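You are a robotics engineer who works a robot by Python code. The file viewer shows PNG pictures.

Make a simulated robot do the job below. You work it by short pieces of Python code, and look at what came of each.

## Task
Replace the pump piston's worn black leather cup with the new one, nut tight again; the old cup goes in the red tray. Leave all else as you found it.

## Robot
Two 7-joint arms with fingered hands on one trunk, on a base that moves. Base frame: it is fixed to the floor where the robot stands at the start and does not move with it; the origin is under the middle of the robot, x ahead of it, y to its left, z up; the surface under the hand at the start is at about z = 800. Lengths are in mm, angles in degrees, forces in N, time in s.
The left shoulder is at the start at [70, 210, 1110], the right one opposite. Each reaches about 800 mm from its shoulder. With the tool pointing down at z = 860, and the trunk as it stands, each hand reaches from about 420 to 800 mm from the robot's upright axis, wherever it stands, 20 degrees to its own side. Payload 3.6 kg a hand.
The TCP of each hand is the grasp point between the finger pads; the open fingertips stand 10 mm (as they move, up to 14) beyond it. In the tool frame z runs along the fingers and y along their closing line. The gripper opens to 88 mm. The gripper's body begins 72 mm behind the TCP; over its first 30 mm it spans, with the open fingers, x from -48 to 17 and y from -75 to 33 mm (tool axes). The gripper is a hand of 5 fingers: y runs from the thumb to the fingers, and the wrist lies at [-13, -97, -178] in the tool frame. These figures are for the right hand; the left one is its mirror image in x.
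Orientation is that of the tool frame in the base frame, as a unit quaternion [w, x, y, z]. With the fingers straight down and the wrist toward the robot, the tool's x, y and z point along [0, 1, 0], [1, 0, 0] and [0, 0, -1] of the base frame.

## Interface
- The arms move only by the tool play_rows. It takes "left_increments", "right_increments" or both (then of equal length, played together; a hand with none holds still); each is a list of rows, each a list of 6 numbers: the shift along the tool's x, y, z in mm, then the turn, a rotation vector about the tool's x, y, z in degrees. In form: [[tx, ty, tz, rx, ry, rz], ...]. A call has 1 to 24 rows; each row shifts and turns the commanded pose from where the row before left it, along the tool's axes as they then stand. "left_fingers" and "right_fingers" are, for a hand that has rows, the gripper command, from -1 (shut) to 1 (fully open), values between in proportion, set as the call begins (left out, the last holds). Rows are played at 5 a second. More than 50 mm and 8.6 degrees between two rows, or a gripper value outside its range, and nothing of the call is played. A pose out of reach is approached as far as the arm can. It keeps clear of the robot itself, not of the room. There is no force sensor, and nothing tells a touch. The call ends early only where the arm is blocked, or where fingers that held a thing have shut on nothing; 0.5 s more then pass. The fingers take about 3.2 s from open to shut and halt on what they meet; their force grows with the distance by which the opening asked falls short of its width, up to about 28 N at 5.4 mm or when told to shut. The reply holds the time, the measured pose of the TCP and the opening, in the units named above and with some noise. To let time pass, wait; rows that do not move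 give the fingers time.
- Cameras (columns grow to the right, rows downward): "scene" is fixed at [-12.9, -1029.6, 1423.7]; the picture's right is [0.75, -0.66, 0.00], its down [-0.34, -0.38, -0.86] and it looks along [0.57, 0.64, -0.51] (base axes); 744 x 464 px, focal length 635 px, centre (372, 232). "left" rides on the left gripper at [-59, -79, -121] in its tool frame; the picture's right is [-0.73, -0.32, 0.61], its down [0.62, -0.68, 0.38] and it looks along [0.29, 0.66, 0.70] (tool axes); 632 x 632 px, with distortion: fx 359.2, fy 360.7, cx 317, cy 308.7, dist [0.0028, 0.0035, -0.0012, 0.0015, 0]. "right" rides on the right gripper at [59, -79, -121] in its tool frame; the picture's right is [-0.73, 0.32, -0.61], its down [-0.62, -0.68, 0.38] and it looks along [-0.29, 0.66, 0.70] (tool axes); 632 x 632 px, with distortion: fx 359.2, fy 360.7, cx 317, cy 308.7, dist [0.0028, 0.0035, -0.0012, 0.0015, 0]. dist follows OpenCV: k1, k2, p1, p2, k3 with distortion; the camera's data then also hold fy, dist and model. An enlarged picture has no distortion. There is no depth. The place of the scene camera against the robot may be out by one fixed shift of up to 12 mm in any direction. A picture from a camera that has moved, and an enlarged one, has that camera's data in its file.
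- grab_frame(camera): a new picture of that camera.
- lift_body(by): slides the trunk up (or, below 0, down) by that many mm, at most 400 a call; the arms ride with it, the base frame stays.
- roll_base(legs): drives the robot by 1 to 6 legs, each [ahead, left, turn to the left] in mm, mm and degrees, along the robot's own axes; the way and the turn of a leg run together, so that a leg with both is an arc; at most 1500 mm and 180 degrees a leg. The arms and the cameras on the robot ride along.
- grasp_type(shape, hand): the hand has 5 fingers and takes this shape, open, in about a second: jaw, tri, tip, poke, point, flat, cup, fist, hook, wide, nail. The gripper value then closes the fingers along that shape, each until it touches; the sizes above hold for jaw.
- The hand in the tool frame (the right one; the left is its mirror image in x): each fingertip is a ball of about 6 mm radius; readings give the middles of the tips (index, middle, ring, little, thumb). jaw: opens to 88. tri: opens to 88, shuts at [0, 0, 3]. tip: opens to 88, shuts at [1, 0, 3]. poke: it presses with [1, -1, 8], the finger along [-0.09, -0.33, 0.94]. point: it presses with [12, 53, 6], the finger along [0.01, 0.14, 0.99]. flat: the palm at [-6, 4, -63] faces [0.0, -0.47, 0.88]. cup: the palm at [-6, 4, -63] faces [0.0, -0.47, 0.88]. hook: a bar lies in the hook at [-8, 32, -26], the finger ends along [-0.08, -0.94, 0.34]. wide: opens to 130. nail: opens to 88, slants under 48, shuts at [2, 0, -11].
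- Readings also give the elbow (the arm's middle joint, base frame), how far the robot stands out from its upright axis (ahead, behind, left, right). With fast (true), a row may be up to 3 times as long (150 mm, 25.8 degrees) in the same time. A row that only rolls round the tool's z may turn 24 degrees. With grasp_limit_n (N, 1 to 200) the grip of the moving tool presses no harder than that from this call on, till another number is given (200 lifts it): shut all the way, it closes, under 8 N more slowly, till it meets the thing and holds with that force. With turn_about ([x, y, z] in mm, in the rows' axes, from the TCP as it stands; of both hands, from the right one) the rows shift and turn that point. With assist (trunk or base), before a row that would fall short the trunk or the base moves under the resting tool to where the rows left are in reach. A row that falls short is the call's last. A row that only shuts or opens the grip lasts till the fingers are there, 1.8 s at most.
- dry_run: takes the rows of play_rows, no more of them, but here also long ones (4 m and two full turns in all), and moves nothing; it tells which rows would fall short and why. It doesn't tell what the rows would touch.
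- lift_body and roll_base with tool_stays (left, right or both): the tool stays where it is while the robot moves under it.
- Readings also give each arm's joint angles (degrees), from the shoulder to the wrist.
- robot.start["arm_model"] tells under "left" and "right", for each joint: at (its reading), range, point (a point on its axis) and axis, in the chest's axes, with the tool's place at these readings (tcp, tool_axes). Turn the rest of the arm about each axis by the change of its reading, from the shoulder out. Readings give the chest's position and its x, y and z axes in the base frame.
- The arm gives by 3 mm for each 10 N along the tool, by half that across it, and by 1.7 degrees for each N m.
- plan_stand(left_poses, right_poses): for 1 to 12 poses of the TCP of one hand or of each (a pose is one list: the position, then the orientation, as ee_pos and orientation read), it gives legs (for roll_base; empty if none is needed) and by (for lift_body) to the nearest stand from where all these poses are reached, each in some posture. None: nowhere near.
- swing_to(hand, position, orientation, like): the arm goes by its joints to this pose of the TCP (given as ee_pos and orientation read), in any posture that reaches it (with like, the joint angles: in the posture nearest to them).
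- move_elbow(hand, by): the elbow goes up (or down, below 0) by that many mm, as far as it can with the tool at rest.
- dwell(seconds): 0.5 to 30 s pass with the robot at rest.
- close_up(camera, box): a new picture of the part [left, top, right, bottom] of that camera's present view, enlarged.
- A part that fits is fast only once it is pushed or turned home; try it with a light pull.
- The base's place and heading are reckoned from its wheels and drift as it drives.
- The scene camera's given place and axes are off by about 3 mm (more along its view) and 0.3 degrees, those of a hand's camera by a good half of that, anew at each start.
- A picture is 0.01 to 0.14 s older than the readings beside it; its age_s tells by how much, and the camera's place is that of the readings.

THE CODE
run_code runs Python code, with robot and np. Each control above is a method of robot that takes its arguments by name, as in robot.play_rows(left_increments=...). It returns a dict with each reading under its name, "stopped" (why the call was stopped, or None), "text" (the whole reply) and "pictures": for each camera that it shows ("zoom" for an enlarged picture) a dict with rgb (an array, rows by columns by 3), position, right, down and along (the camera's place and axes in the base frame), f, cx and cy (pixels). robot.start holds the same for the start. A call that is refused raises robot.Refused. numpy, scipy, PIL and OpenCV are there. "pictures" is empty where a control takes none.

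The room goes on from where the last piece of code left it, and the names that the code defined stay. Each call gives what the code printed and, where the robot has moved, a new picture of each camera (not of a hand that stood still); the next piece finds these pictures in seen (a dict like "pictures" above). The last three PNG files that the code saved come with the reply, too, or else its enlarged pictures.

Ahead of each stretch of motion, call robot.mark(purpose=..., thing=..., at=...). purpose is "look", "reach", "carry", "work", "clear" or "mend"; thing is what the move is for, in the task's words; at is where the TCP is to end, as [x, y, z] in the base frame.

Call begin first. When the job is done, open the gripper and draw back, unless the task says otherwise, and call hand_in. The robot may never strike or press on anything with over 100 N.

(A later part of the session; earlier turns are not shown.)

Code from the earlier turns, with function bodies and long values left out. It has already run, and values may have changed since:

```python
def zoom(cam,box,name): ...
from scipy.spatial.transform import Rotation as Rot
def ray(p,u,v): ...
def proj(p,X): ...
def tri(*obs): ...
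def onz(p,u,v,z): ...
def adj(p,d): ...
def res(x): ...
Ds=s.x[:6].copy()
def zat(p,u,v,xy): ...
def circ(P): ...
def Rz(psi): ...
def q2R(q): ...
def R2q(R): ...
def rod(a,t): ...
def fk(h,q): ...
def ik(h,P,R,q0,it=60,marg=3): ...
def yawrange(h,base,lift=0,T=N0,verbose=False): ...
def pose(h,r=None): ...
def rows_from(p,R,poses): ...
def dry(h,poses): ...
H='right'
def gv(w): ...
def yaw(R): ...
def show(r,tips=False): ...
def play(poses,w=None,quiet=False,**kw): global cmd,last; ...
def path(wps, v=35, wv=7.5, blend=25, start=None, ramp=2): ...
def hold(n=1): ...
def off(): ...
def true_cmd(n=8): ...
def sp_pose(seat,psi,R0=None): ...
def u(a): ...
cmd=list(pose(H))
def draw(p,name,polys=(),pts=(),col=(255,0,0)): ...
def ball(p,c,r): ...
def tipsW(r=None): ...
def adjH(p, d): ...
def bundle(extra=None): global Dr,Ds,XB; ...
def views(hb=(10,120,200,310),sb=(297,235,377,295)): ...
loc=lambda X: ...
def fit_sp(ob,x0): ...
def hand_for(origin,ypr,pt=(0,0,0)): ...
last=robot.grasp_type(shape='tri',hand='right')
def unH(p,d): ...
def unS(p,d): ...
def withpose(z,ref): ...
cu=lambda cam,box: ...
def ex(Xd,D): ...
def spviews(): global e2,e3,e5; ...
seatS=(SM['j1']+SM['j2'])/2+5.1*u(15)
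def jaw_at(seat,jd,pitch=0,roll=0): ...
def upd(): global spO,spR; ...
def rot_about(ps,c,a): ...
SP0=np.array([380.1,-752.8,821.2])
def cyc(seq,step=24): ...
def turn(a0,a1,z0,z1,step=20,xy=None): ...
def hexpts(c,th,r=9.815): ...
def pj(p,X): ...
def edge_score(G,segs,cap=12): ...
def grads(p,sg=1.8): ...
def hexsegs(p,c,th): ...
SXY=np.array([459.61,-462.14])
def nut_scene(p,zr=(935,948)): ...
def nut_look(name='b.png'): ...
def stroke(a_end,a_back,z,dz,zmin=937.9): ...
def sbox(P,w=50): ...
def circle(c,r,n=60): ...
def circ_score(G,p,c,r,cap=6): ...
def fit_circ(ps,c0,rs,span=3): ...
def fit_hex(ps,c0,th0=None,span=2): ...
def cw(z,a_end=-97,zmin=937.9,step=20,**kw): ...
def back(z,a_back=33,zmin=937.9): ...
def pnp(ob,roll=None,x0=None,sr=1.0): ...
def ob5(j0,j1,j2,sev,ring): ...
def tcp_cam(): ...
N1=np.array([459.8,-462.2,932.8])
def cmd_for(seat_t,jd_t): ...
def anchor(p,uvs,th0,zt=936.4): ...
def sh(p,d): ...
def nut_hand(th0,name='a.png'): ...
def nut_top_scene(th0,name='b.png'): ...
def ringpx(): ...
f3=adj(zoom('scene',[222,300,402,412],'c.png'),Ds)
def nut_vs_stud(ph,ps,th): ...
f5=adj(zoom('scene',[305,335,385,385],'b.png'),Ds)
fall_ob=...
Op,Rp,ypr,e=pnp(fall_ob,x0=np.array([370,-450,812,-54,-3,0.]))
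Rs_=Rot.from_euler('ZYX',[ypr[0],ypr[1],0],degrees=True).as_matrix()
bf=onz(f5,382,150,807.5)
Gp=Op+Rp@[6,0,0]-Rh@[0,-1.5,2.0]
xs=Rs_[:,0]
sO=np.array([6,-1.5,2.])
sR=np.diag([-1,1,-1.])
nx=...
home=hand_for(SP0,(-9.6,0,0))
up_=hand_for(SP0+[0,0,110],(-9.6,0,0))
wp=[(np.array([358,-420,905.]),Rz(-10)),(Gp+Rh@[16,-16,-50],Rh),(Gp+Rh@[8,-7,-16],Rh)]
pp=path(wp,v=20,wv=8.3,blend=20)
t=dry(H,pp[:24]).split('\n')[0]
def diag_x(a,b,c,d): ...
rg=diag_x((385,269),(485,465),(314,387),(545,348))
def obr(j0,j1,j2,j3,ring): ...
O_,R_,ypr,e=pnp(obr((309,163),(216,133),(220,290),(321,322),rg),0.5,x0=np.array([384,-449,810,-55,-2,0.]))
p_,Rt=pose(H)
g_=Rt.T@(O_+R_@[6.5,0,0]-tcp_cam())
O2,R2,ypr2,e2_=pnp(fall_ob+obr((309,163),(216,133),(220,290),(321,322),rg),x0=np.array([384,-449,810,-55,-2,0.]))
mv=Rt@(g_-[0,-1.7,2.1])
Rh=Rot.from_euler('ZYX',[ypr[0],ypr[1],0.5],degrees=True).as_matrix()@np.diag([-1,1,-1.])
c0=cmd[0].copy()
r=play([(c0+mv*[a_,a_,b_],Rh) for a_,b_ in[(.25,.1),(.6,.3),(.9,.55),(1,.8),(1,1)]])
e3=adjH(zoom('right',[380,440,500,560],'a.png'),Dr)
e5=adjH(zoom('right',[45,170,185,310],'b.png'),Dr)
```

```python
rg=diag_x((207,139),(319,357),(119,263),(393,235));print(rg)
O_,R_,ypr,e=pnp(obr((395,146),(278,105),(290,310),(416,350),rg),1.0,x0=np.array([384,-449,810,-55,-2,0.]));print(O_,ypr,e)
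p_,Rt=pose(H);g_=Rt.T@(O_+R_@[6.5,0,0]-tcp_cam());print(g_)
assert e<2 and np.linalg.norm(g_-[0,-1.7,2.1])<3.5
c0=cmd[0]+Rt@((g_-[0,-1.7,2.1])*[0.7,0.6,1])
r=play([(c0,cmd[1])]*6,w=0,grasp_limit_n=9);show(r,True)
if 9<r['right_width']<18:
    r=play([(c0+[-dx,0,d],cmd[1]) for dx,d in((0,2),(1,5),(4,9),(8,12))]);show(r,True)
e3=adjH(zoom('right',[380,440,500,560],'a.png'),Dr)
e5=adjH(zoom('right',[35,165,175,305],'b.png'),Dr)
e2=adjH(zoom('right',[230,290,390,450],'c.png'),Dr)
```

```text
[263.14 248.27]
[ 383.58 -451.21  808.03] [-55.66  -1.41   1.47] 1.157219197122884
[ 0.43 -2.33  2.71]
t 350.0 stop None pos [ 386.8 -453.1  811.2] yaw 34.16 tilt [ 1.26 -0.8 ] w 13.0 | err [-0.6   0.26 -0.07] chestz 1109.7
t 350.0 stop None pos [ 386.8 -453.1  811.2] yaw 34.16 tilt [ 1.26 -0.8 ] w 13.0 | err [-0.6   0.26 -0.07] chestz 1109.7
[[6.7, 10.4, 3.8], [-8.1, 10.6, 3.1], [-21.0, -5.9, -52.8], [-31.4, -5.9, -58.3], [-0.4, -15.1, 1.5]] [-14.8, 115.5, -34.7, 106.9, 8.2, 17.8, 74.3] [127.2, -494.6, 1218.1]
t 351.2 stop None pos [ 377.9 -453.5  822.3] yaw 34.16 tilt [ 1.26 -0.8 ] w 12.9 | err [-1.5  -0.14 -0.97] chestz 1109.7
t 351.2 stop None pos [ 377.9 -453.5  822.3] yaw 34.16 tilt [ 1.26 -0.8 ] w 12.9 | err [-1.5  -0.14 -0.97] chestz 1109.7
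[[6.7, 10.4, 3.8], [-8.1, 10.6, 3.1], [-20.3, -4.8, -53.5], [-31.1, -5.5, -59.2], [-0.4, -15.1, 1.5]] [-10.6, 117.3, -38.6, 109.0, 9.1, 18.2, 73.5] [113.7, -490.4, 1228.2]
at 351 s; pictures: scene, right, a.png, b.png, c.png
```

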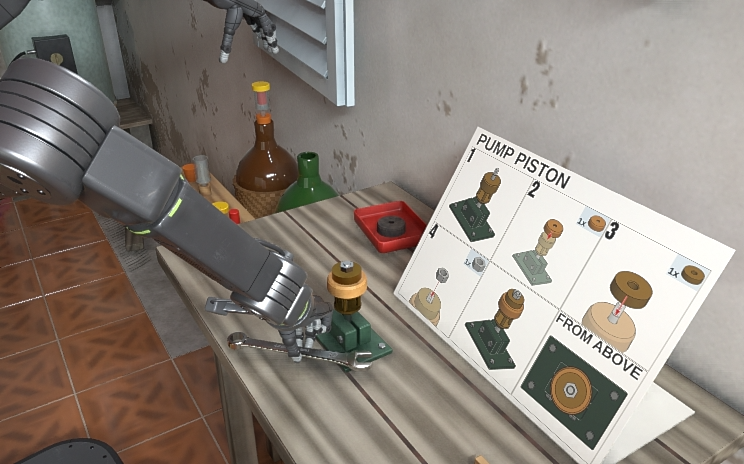

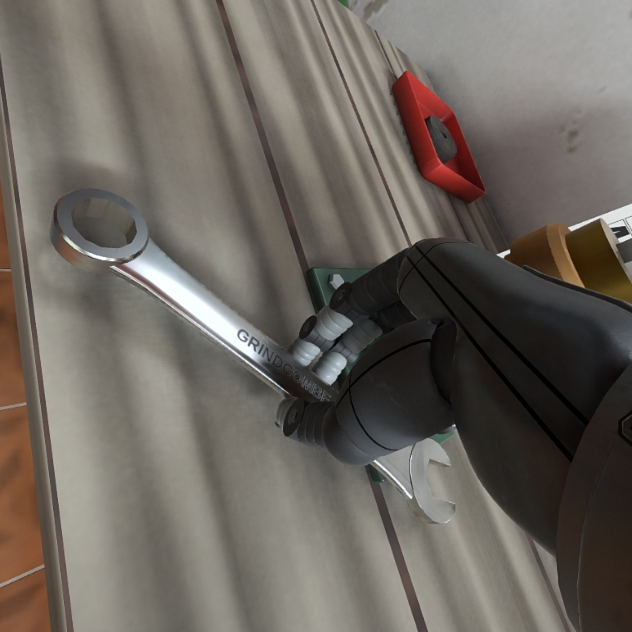

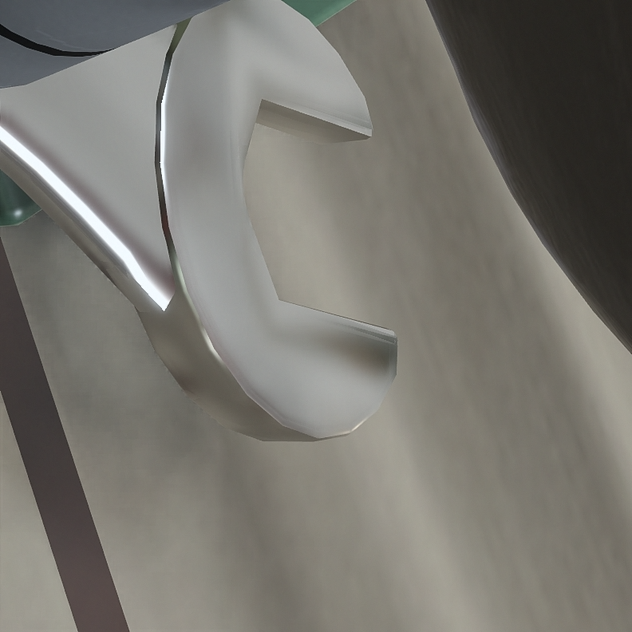

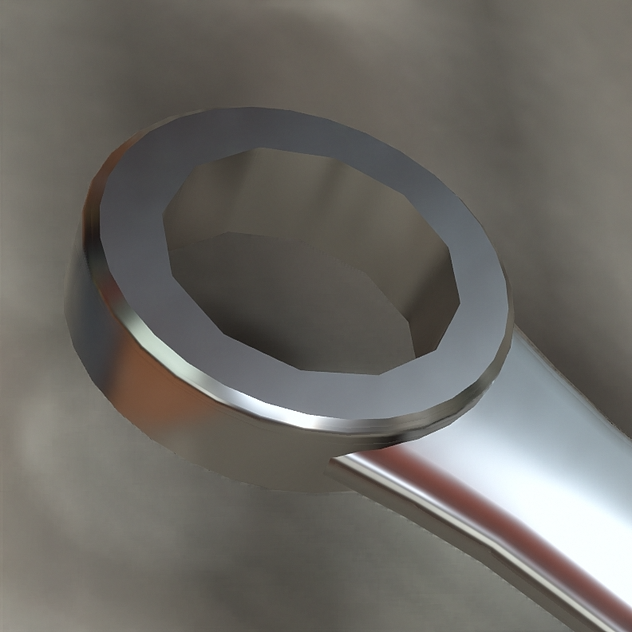

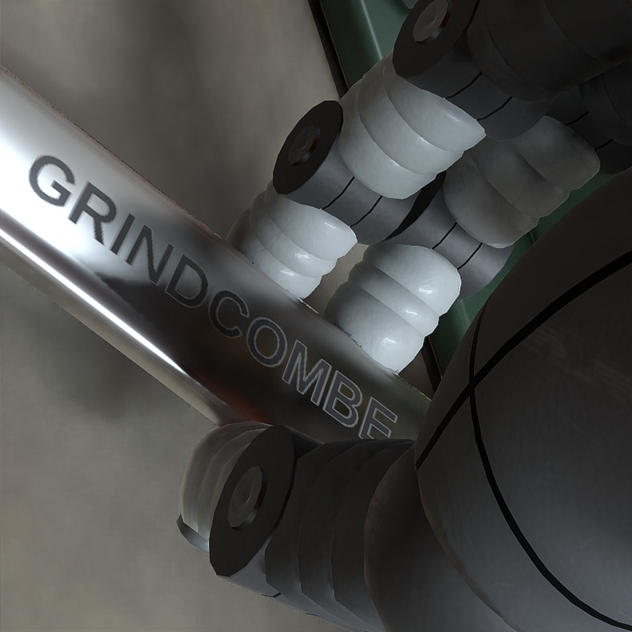

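```python
rg=diag_x((259,147),(380,375),(172,277),(449,248));print(rg)
Op,Rp,ypr,e=pnp(obr((371,135),(262,99),(280,300),(397,337),rg)+[(e2,'O',(269,342))],x0=np.array([376,-449,820,-55,-2,0.]));print(Op,ypr,e)
Rt=pose(H)[1];print(Rt.T@(Op+Rp@[6.5,0,0]-tcp_cam()))
cmd[0]=true_cmd();pc=(tcp_cam()+pose(H)[0])/2;print(pc,cmd[0])
spO=Rt.T@(Op-pc);spR=Rt.T@Rp
jd=-13.0
wp=[(cmd[0]+[-20,0,40],cmd[1]),jaw_at([405,-492,946],-28),jaw_at(N1-45*u(jd)+[0,0,12],jd),jaw_at(N1-32*u(jd)+[0,0,5],jd)]
pp=path(wp,v=15,wv=4,blend=25,ramp=2)
t=dry(H,(pp+[jaw_at(N1,jd),jaw_at(N1,jd-20),jaw_at(N1,jd-40)])[:24]).split('\n')[0];print(len(pp),t)
if t.startswith('every'):
    robot.mark(purpose='carry',thing='spanner to the nut',at=[float(x) for x in jaw_at(N1,jd)[0]])
    r=play(pp);show(r,True)
    a1,b1=views((380,435,520,575),(280,235,380,297))
    e5=adjH(zoom('right',[35,165,175,305],'c.png'),Dr)
```

```text
[319.78 261.53]
[ 376.25 -450.21  819.85] [-55.23  -0.25  -1.02] 0.9635495230051404
[-0.37 -1.65  2.56]
[ 379.48 -453.89  822.37] [ 378.81 -453.68  822.61]
15 every row is in reach
t 354.6 stop None pos [ 349.5 -414.7  941.2] yaw 61.42 tilt [1.92 1.05] w 12.9 | err [ 0.32 -0.28  0.89] chestz 1110.2
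t 354.6 stop None pos [ 349.5 -414.7  941.2] yaw 61.42 tilt [1.92 1.05] w 12.9 | err [ 0.32 -0.28  0.89] chestz 1110.2
[[6.7, 10.4, 3.8], [-8.1, 10.6, 3.1], [-20.3, -4.8, -53.5], [-31.1, -5.5, -59.2], [-0.4, -15.1, 1.5]] [2.1, 132.2, -40.4, 113.2, 1.5, 45.6, 70.3] [84.5, -450.3, 1302.3]
at 355 s; pictures: scene, right, a.png, b.png, c.png
```

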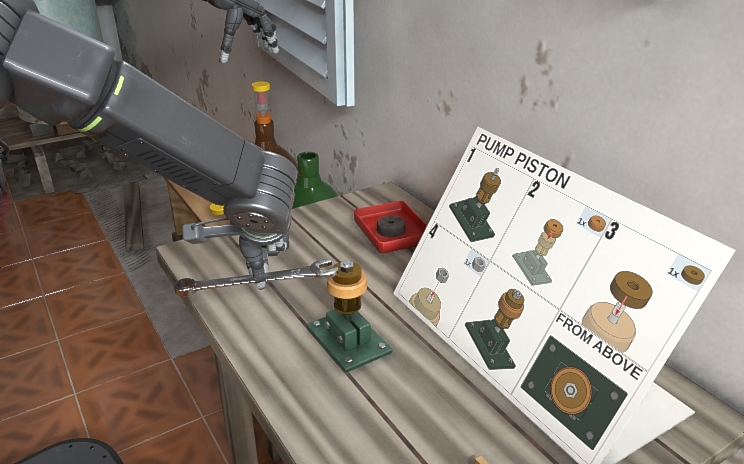

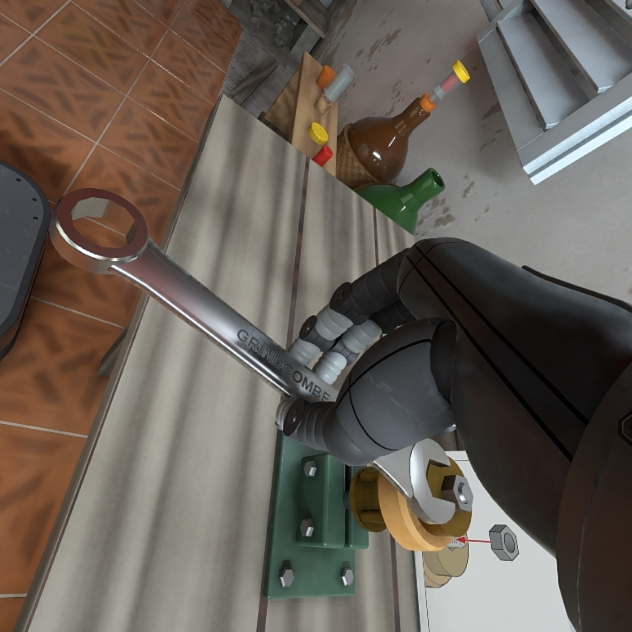

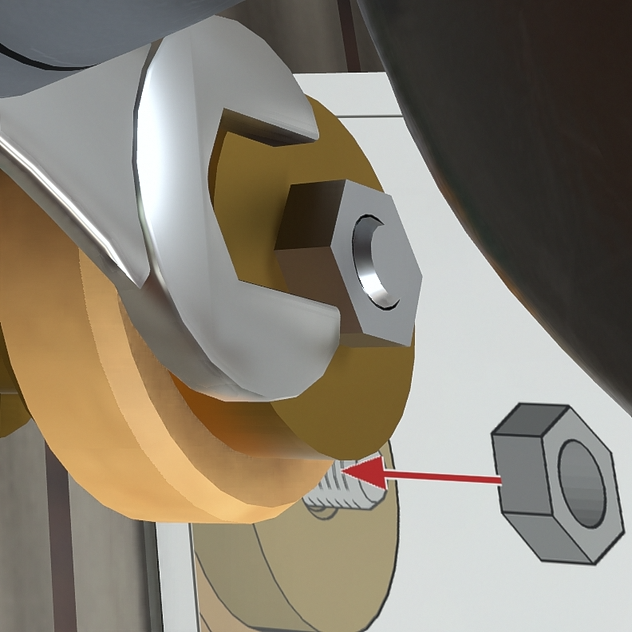

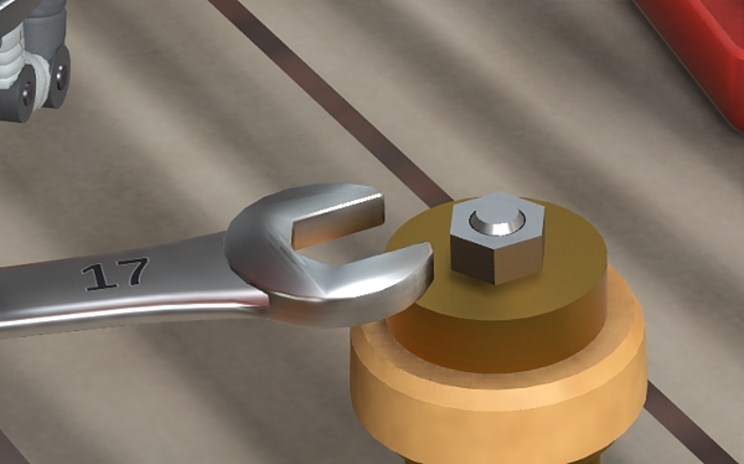

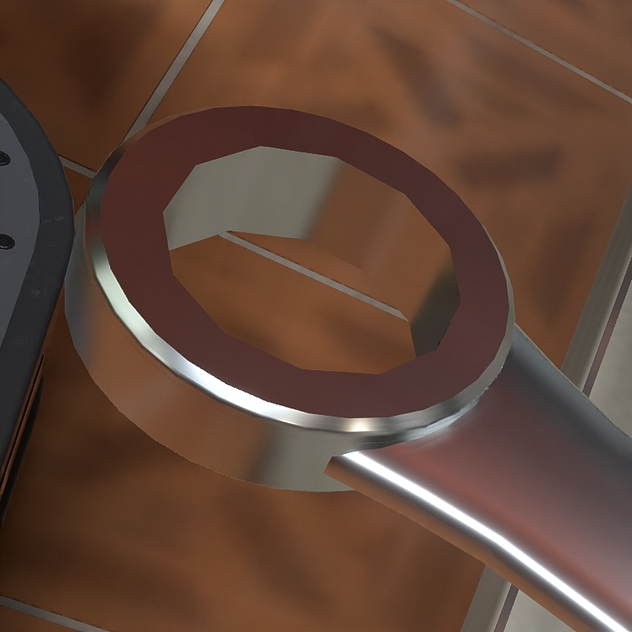

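```python
d,jd_=anchor(a1,[(423,277),(410,346),(365,334),(332,247),(346,179),(391,196)],-13,936.32)
A1,E5=sh(a1,d),sh(e5,d);Nc=np.r_[SXY,936.32];Rj=Rot.from_euler('z',jd,degrees=True).as_matrix()
pr=[('j0',(318,138),(382,193)),('j1',(223,108),(292,220)),('j2',(239,280),(332,267)),('j3',(338,311),(428,243))]
for k,a_,b_ in pr:
    X,e=tri((A1,*a_),(b1,*b_));print(k,(X-Nc)@Rj,e)
Op,Rp,ypr,e=pnp([(A1,k,a_) for k,a_,b_ in pr]+[(b1,k,b_) for k,a_,b_ in pr]+[(b1,'sev',(150,258)),(E5,'ringT',(320.5,260.5))],x0=np.array([345,-412,938,-28,0,0.]))
seat=Op+Rp@seatS;dv=(seat-Nc)@Rj;print(ypr,e,dv)
tg=cmd_for(Nc+Rj@[-22,0,-3.7],jd);print(tg[0]-cmd[0])
assert np.linalg.norm(tg[0]-cmd[0])<20 and e<3.5 and abs(ypr[2])<5
r=play(path([tg],v=6))
a1,b1=views((380,435,520,575),(295,240,375,290))
e5=adjH(zoom('right',[35,165,175,305],'c.png'),Dr)
```

```text
anchor [ -1.12   1.41   0.28 -12.94] [ 0.2 -0.6  1.   0.8 -0.9 -0.4 -0.9  0.   0.2  0.5  0.4 -0.5]
j0 [-18.75   9.96   5.75] [0.17, 0.17]
j1 [-37.34   9.23   5.97] [0.13, 0.13]
j2 [-37.3   -8.32   6.09] [0.04, 0.04]
j3 [-18.06  -8.3    5.27] [0.02, 0.02]
[-27.34   0.75   0.96] 1.0911321466831456 [-31.98   0.6    2.75]
[10.05 -1.92 -7.6 ]
t 356.0 stop None pos [ 359.1 -416.   932.2] yaw 60.94 tilt [ 1.89 -0.02] w 12.9 | err [-0.13  0.34 -0.51] chestz 1110.2
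at 356 s; pictures: scene, right, a.png, b.png, c.png
```

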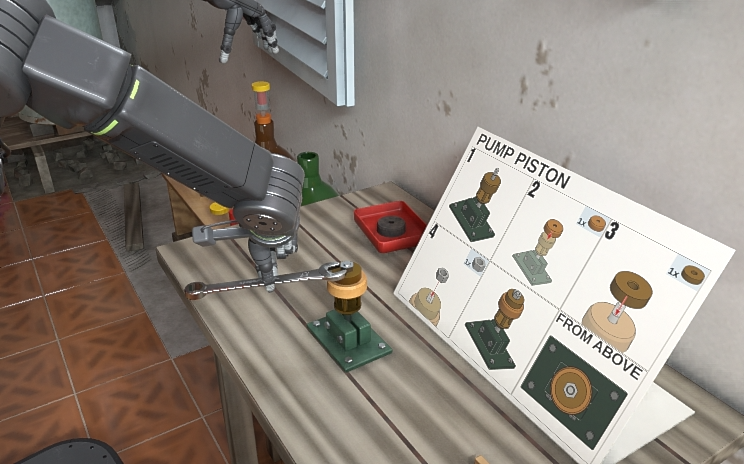

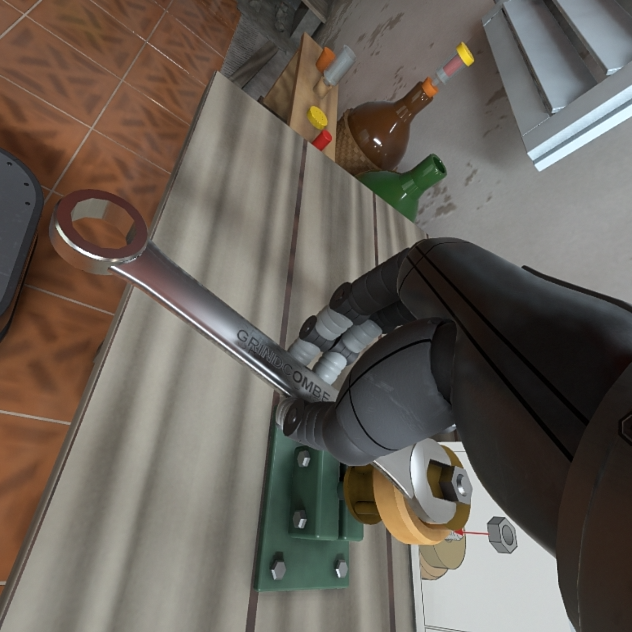

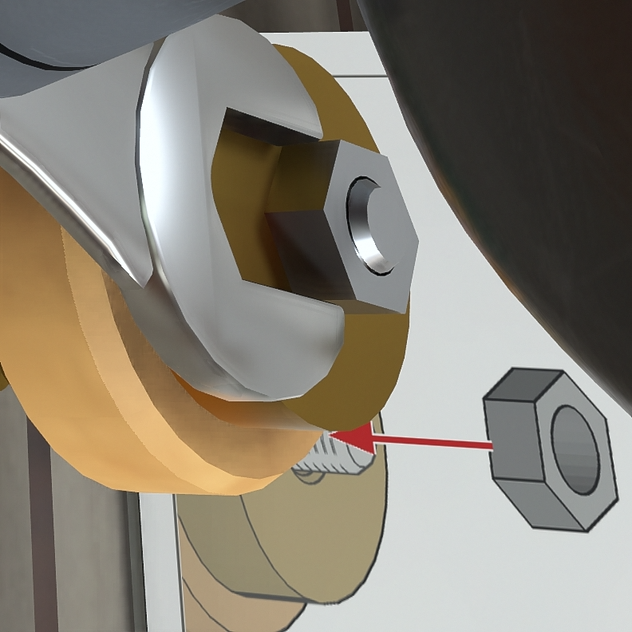

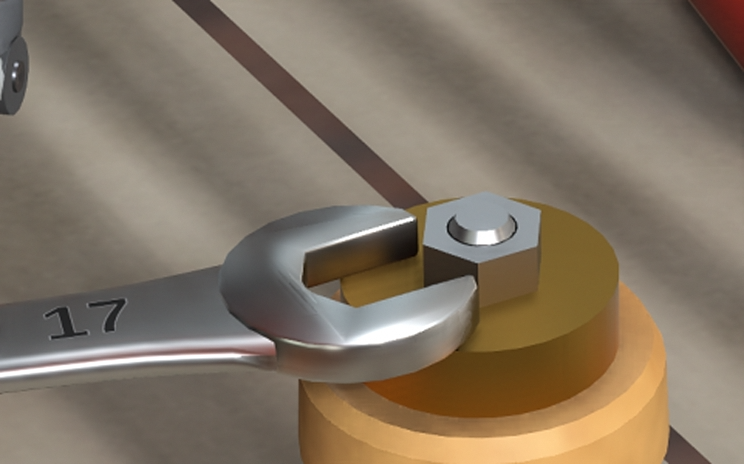

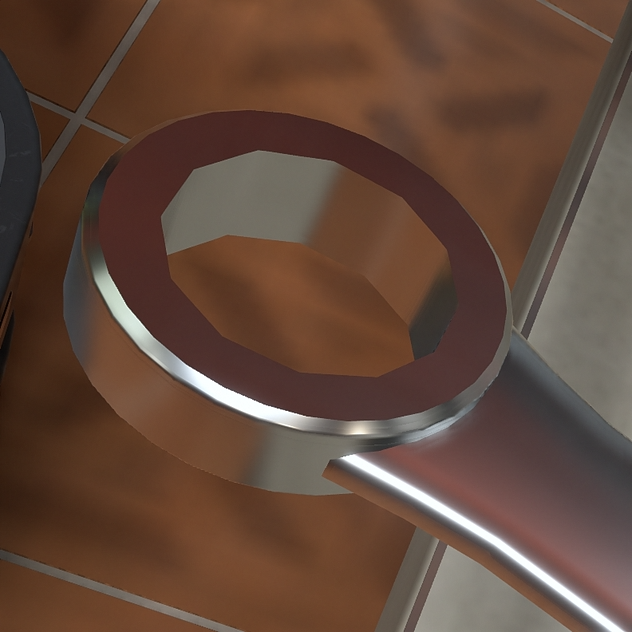

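```python
d,jd_=anchor(a1,[(419,241),(405,313),(357,300),(323,211),(340,140),(388,157)],-13,936.32)
A1,E5=sh(a1,d),sh(e5,d)
pr=[('j0',(322,138),(413,219)),('j1',(227,107),(303,252)),('j2',(243,279),(353,309)),('j3',(342,311),(472,278))]
for k,a_,b_ in pr:
    X,e=tri((A1,*a_),(b1,*b_));print(k,(X-Nc)@Rj,e)
Op,Rp,ypr,e=pnp([(A1,k,a_) for k,a_,b_ in pr]+[(b1,k,b_) for k,a_,b_ in pr]+[(b1,'sev',(128,299)),(E5,'ringT',(318,264))],x0=np.array([355,-412,932,-28,0,0.]))
seat=Op+Rp@seatS;dv=(seat-Nc)@Rj;print(ypr,e,dv)
assert abs(dv[1])<2.5 and -5.3<dv[2]<-2 and abs(ypr[0]+15-jd)<3 and e<2.5
st=rot_about(cmd,seat,jd-15-ypr[0])
robot.mark(purpose='work',thing='spanner onto the nut',at=[float(x) for x in st[0]+Rj@[22,0,0]])
r=play([(st[0]+Rj@[-dv[0]*t,-dv[1],-3.8-dv[2]],st[1]) for t in(.04,.13,.24,.37,.52,.7,.87,1.0)])
a1,b1=views((380,435,520,575),(295,240,375,290))
e2=adjH(zoom('right',[230,290,390,450],'c.png'),Dr)
```

```text
anchor [ -0.95   1.93   1.46 -12.97] [ 0.4 -0.2  0.8  0.9 -0.3  0.3  0.1 -0.8 -0.1 -0.  -0.9 -0.3]
j0 [-7.28  8.29 -1.05] [0.18, 0.18]
j1 [-25.56   7.98  -1.07] [0.22, 0.22]
j2 [-25.59  -9.53  -0.7 ] [0.37, 0.37]
j3 [-6.38 -9.82 -1.28] [0.21, 0.21]
[-27.98   0.16  -0.21] 1.634884693869474 [-20.34  -0.87  -3.97]
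t 358.2 stop None pos [ 379.2 -419.3  934.1] yaw 60.94 tilt [ 1.97 -0.16] w 11.4 | err [-0.05  0.74  1.22] chestz 1110.2
at 358 s; pictures: scene, right, a.png, b.png, c.png
```

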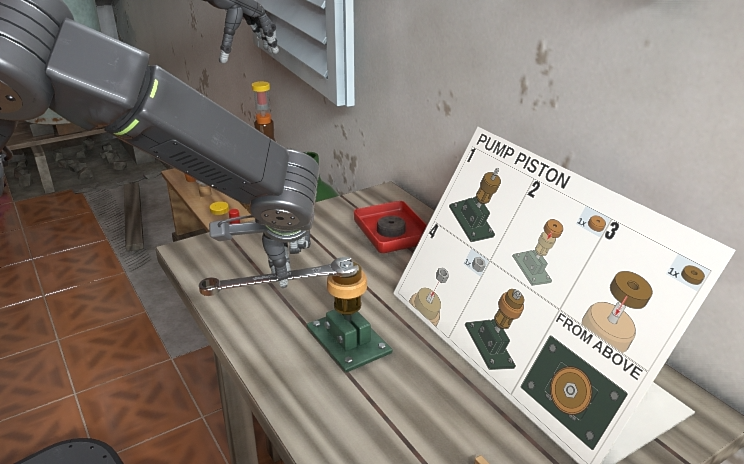

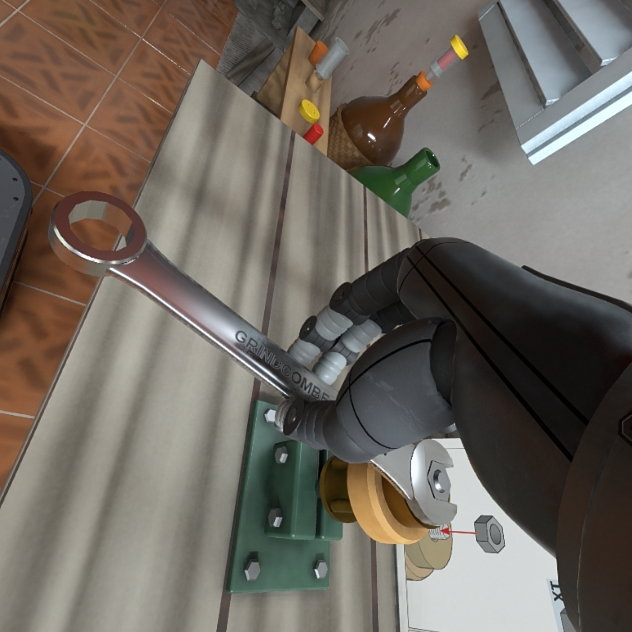

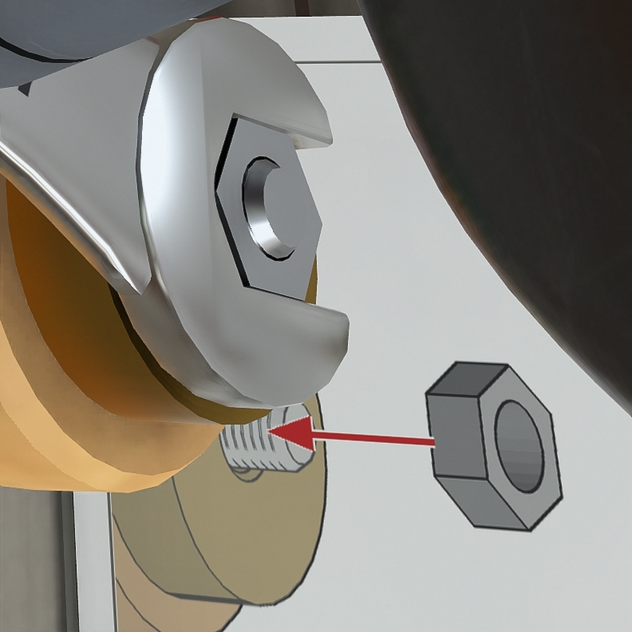

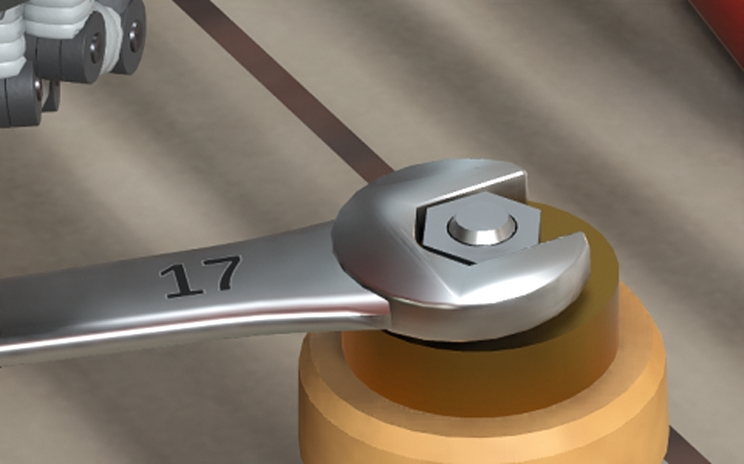

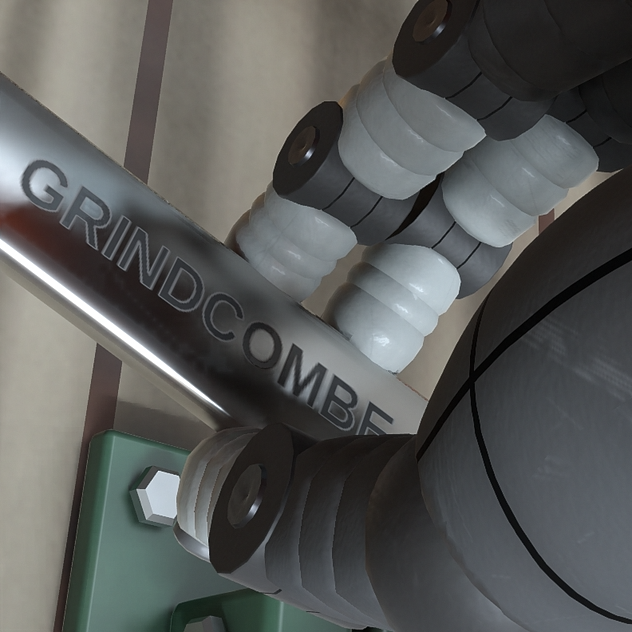

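```python
import inspect
print(cmd[0], yaw(cmd[1]))
```

```text
[ 379.25 -420.04  932.88] 60.731492832955816
at 358 s; pictures: none, as the robot has not moved
```

```python
print(nut_top_scene(-13))
zoom('right',[230,290,390,450],'a.png')
zoom('right',[0,0,632,632],'c.png')
```

```text
(np.float64(936.2390973192731), np.float64(-12.128112370615636), np.float64(-0.047298285965695006), np.float64(0.9206002145559347))
at 358 s; pictures: b.png, a.png, c.png
```

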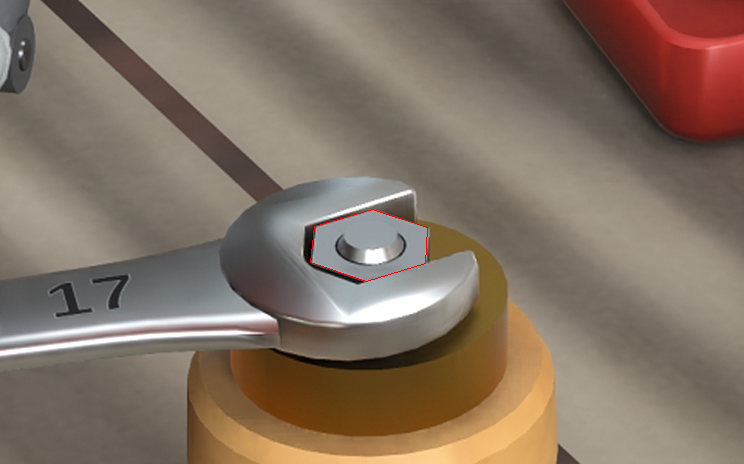

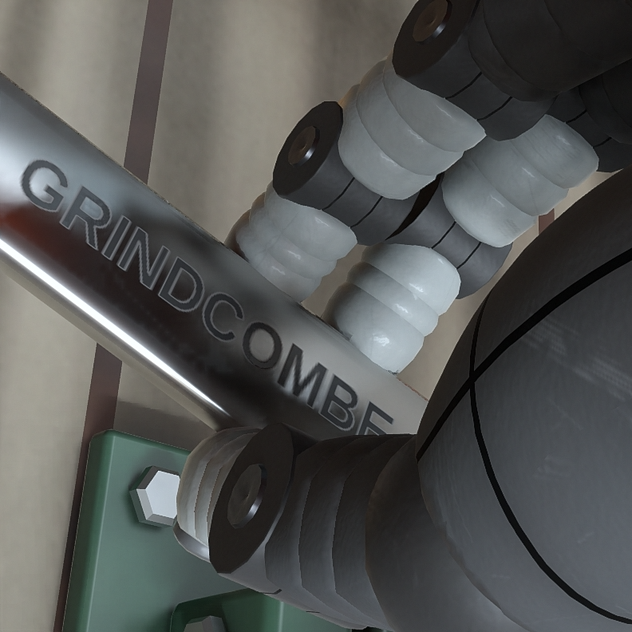

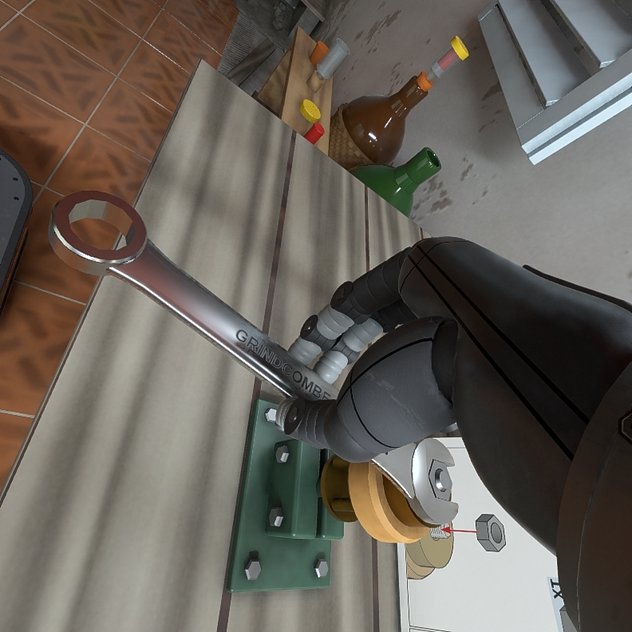

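```python
C=np.r_[SXY,0]
st=(cmd[0].copy(),cmd[1].copy())
robot.mark(purpose='work',thing='nut (tighten with the spanner)',at=[float(x) for x in rot_about(st,C,-20)[0]])
r=play([rot_about(st,C,-a) for a in (1.5,4,7,9.5,11)],w=0,grasp_limit_n=15)
print(nut_top_scene(-18))
zoom('right',[230,290,390,450],'a.png')
print(pose(H)[0]-cmd[0], yaw(pose(H)[1])-yaw(cmd[1]))
```

```text
t 359.6 stop None pos [ 385.9 -408.3  932.7] yaw 50.02 tilt [ 1.54 -0.8 ] w 9.7 | err [-2.86 -2.82 -0.18] chestz 1110.0
(np.float64(936.2661553995733), np.float64(-17.423570934858017), np.float64(-0.020753617451246334), np.float64(0.8956836475345733))
[-2.86 -2.82 -0.18] 0.28821775468441047
at 360 s; pictures: scene, right, b.png, a.png
```

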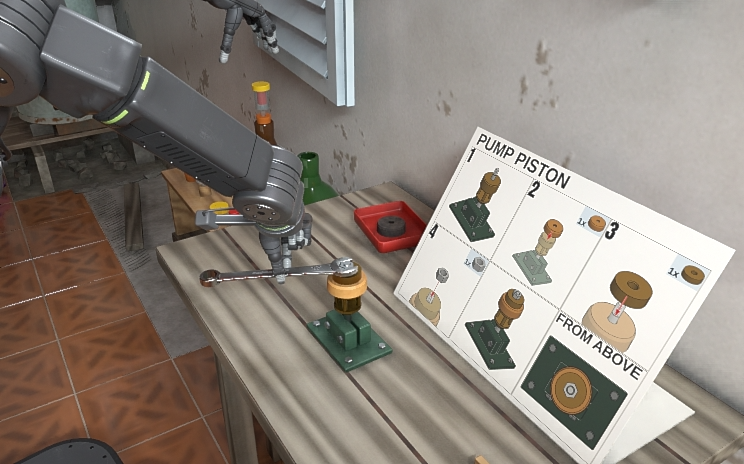

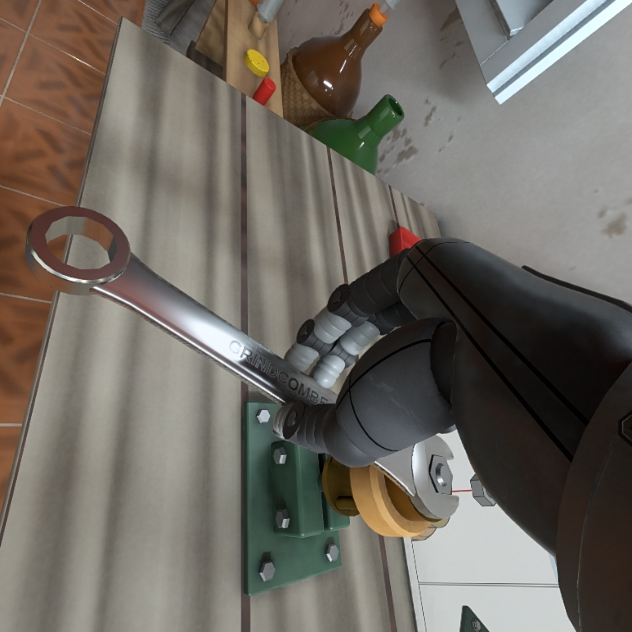

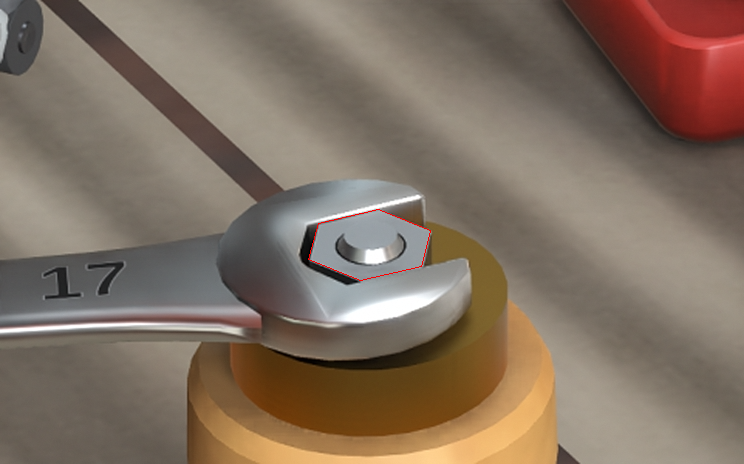

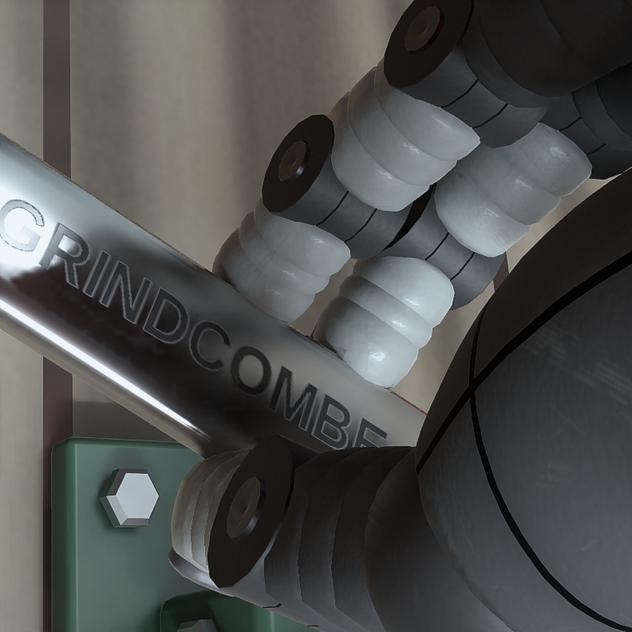

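```python
r=play([rot_about(st,C,-a) for a in (13,16,19,21)])
print(nut_top_scene(-26))
zoom('right',[230,290,390,450],'a.png')
print(pose(H)[0]-cmd[0], yaw(pose(H)[1])-yaw(cmd[1]))
```

```text
t 360.9 stop None pos [ 396.5 -396.8  933.7] yaw 39.96 tilt [ 1.67 -1.03] w 9.0 | err [-3.18 -2.76  0.82] chestz 1109.6
(np.float64(936.3112281713438), np.float64(-27.576376990689493), np.float64(0.08461585266371499), np.float64(0.908441056109805))
[-3.18 -2.76  0.82] 0.2239670072420168
at 361 s; pictures: scene, right, b.png, a.png
```

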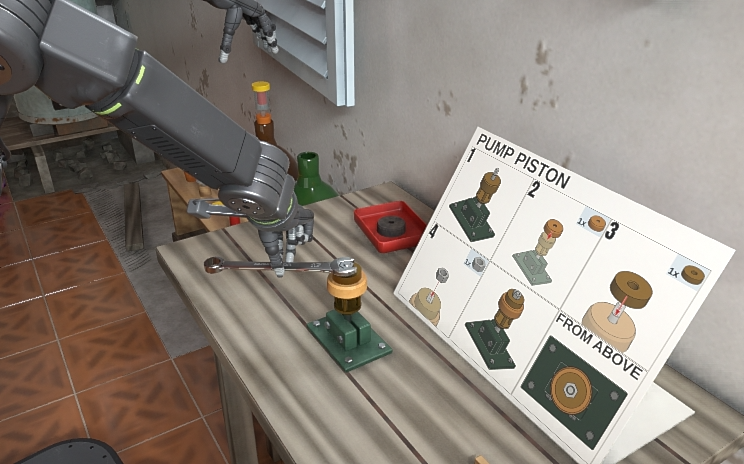

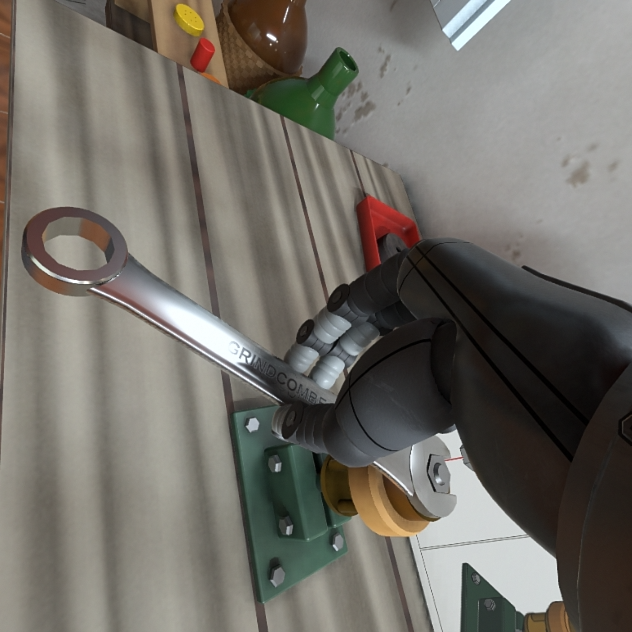

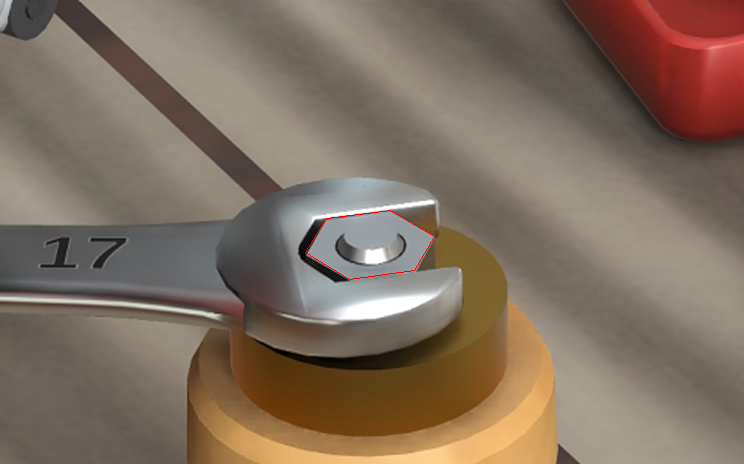

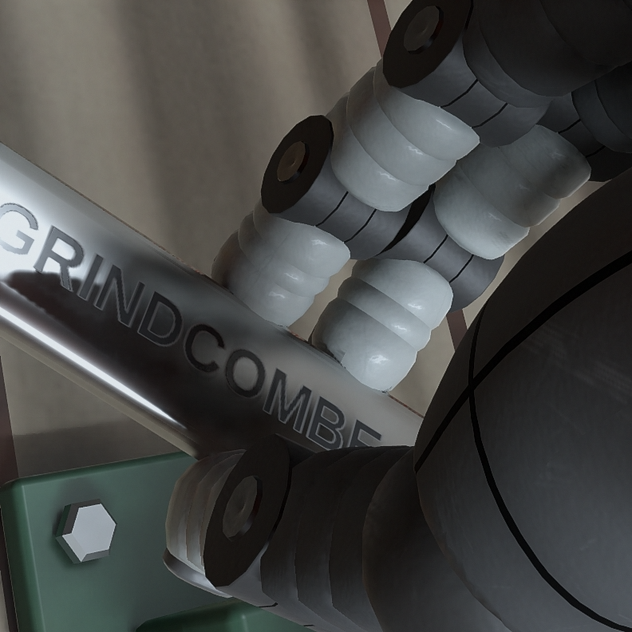

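```python
def give():
    p_,R_=pose(H);d=p_-cmd[0];rv=Rot.from_matrix(R_@cmd[1].T).as_rotvec(degrees=True)
    print('give tool',np.round(cmd[1].T@d,2),'rot tool',np.round(cmd[1].T@rv,2))
give()
print(last['text'])
print(dry(H,[rot_about(st,C,-a) for a in np.arange(25,81,5)]))
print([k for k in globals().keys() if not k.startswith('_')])
```

```text
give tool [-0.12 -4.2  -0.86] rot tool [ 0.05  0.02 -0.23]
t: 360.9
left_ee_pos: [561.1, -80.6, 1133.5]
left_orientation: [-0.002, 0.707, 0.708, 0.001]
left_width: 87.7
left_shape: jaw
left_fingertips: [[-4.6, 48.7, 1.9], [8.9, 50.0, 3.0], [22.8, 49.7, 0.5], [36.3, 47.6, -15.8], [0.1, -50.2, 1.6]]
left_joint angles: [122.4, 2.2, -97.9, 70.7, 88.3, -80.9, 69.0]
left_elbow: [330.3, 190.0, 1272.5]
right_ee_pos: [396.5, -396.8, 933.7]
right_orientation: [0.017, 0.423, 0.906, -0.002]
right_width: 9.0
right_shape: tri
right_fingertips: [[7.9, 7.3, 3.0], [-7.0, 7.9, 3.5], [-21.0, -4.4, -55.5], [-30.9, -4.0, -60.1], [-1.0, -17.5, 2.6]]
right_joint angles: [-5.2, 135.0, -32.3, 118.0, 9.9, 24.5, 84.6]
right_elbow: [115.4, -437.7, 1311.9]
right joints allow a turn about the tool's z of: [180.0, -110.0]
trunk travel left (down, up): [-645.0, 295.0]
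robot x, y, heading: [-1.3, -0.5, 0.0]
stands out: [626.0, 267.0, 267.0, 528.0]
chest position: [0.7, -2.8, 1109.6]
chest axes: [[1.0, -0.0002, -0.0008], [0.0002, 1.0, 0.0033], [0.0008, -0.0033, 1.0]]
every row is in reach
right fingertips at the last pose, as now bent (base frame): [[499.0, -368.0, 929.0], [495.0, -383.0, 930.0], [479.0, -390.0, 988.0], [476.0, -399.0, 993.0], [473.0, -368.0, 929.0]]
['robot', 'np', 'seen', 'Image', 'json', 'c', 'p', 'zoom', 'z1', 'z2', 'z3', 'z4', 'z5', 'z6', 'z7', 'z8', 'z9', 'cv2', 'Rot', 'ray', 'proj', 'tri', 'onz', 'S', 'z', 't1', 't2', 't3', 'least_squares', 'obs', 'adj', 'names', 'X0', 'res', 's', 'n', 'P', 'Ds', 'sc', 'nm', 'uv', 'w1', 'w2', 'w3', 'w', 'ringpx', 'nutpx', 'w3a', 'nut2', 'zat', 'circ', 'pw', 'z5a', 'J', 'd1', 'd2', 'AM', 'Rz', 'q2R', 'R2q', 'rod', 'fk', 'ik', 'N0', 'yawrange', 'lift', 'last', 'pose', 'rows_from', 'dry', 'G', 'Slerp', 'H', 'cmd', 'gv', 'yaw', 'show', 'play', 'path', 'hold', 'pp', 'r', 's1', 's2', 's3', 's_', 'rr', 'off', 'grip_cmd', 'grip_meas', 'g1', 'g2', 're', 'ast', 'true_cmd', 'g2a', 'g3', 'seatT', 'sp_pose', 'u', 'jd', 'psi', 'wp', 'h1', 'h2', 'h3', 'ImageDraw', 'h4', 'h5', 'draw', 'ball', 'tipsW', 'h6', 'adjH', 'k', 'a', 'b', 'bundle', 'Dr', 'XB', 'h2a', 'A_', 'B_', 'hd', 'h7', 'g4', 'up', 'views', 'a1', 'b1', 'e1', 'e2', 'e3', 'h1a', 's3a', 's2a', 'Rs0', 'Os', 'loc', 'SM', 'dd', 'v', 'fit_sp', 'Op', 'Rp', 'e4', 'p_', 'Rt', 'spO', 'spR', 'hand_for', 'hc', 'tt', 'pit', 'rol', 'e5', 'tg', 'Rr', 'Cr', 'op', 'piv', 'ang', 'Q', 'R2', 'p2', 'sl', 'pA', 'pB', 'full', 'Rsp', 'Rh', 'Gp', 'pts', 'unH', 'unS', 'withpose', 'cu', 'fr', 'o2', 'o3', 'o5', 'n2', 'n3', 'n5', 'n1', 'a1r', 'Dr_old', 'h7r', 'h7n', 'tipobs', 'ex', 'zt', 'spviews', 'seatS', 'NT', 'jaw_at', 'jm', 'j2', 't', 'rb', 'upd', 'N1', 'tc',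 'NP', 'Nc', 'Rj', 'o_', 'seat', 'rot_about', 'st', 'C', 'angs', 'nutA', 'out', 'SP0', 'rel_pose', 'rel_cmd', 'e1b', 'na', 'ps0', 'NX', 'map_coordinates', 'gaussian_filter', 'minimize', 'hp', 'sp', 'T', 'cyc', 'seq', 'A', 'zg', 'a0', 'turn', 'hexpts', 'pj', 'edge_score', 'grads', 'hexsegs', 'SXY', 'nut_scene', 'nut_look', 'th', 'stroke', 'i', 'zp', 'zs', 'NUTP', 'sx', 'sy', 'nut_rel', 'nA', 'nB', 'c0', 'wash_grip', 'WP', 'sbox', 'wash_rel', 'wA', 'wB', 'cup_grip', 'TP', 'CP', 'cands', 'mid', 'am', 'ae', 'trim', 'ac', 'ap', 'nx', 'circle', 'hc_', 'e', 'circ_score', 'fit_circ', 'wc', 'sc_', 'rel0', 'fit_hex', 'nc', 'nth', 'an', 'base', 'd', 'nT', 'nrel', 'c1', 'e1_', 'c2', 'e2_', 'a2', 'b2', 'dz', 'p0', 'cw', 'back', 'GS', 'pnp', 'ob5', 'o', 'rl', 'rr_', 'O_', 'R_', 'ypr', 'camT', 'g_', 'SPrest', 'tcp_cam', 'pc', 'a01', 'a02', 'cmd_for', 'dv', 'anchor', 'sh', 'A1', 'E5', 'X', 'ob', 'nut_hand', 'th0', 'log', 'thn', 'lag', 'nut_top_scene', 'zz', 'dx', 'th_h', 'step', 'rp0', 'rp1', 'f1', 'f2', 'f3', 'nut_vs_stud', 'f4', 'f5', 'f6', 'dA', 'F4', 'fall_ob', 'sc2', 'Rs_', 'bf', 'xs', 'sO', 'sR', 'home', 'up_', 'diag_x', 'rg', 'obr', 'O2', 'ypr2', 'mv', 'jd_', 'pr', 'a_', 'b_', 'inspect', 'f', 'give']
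at 361 s; pictures: scene
```

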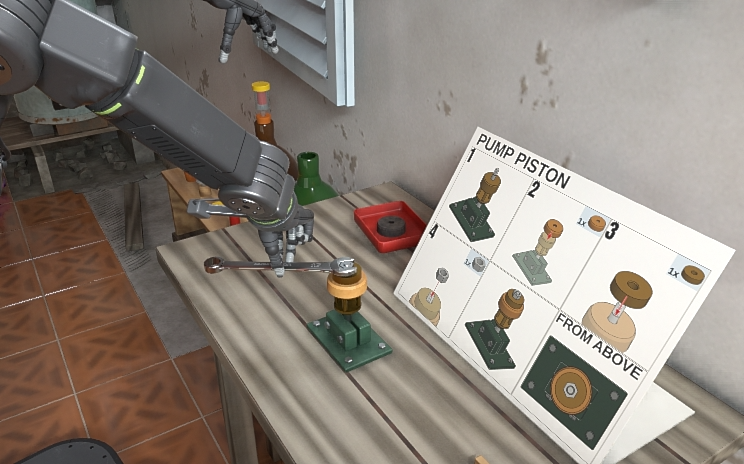

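```python
st0=st
st=(st0[0]+0.7*u(-28)+np.array([0,0,-0.4]),st0[1]) if len(u(0))==3 else (st0[0]+np.r_[0.7*u(-28),-0.4],st0[1])
robot.mark(purpose='work',thing='nut (tighten with the spanner)',at=[float(x) for x in rot_about(st,C,-31)[0]])
r=play([rot_about(st,C,-a) for a in (23,26,29,31)])
print(nut_top_scene(-36))
zoom('right',[230,290,390,450],'a.png')
give();print(r['right_fingertips'],r['chest position'])
```

```text
t 362.3 stop None pos [ 409.9 -387.3  933. ] yaw 30.01 tilt [ 1.53 -1.02] w 7.3 | err [-2.87 -2.03  0.52] chestz 1109.6
(np.float64(936.3595833102472), np.float64(-35.06563547625156), np.float64(0.1334016804677684), np.float64(0.9219223632578805))
give tool [-0.36 -3.5  -0.55] rot tool [-0.15  0.24 -0.27]
[[7.0, 6.3, 3.3], [-8.1, 8.3, 2.6], [-21.0, -4.4, -55.5], [-30.9, -4.0, -60.1], [0.4, -19.2, 3.1]] [0.3, -2.6, 1109.6]
at 362 s; pictures: scene, right, b.png, a.png
```

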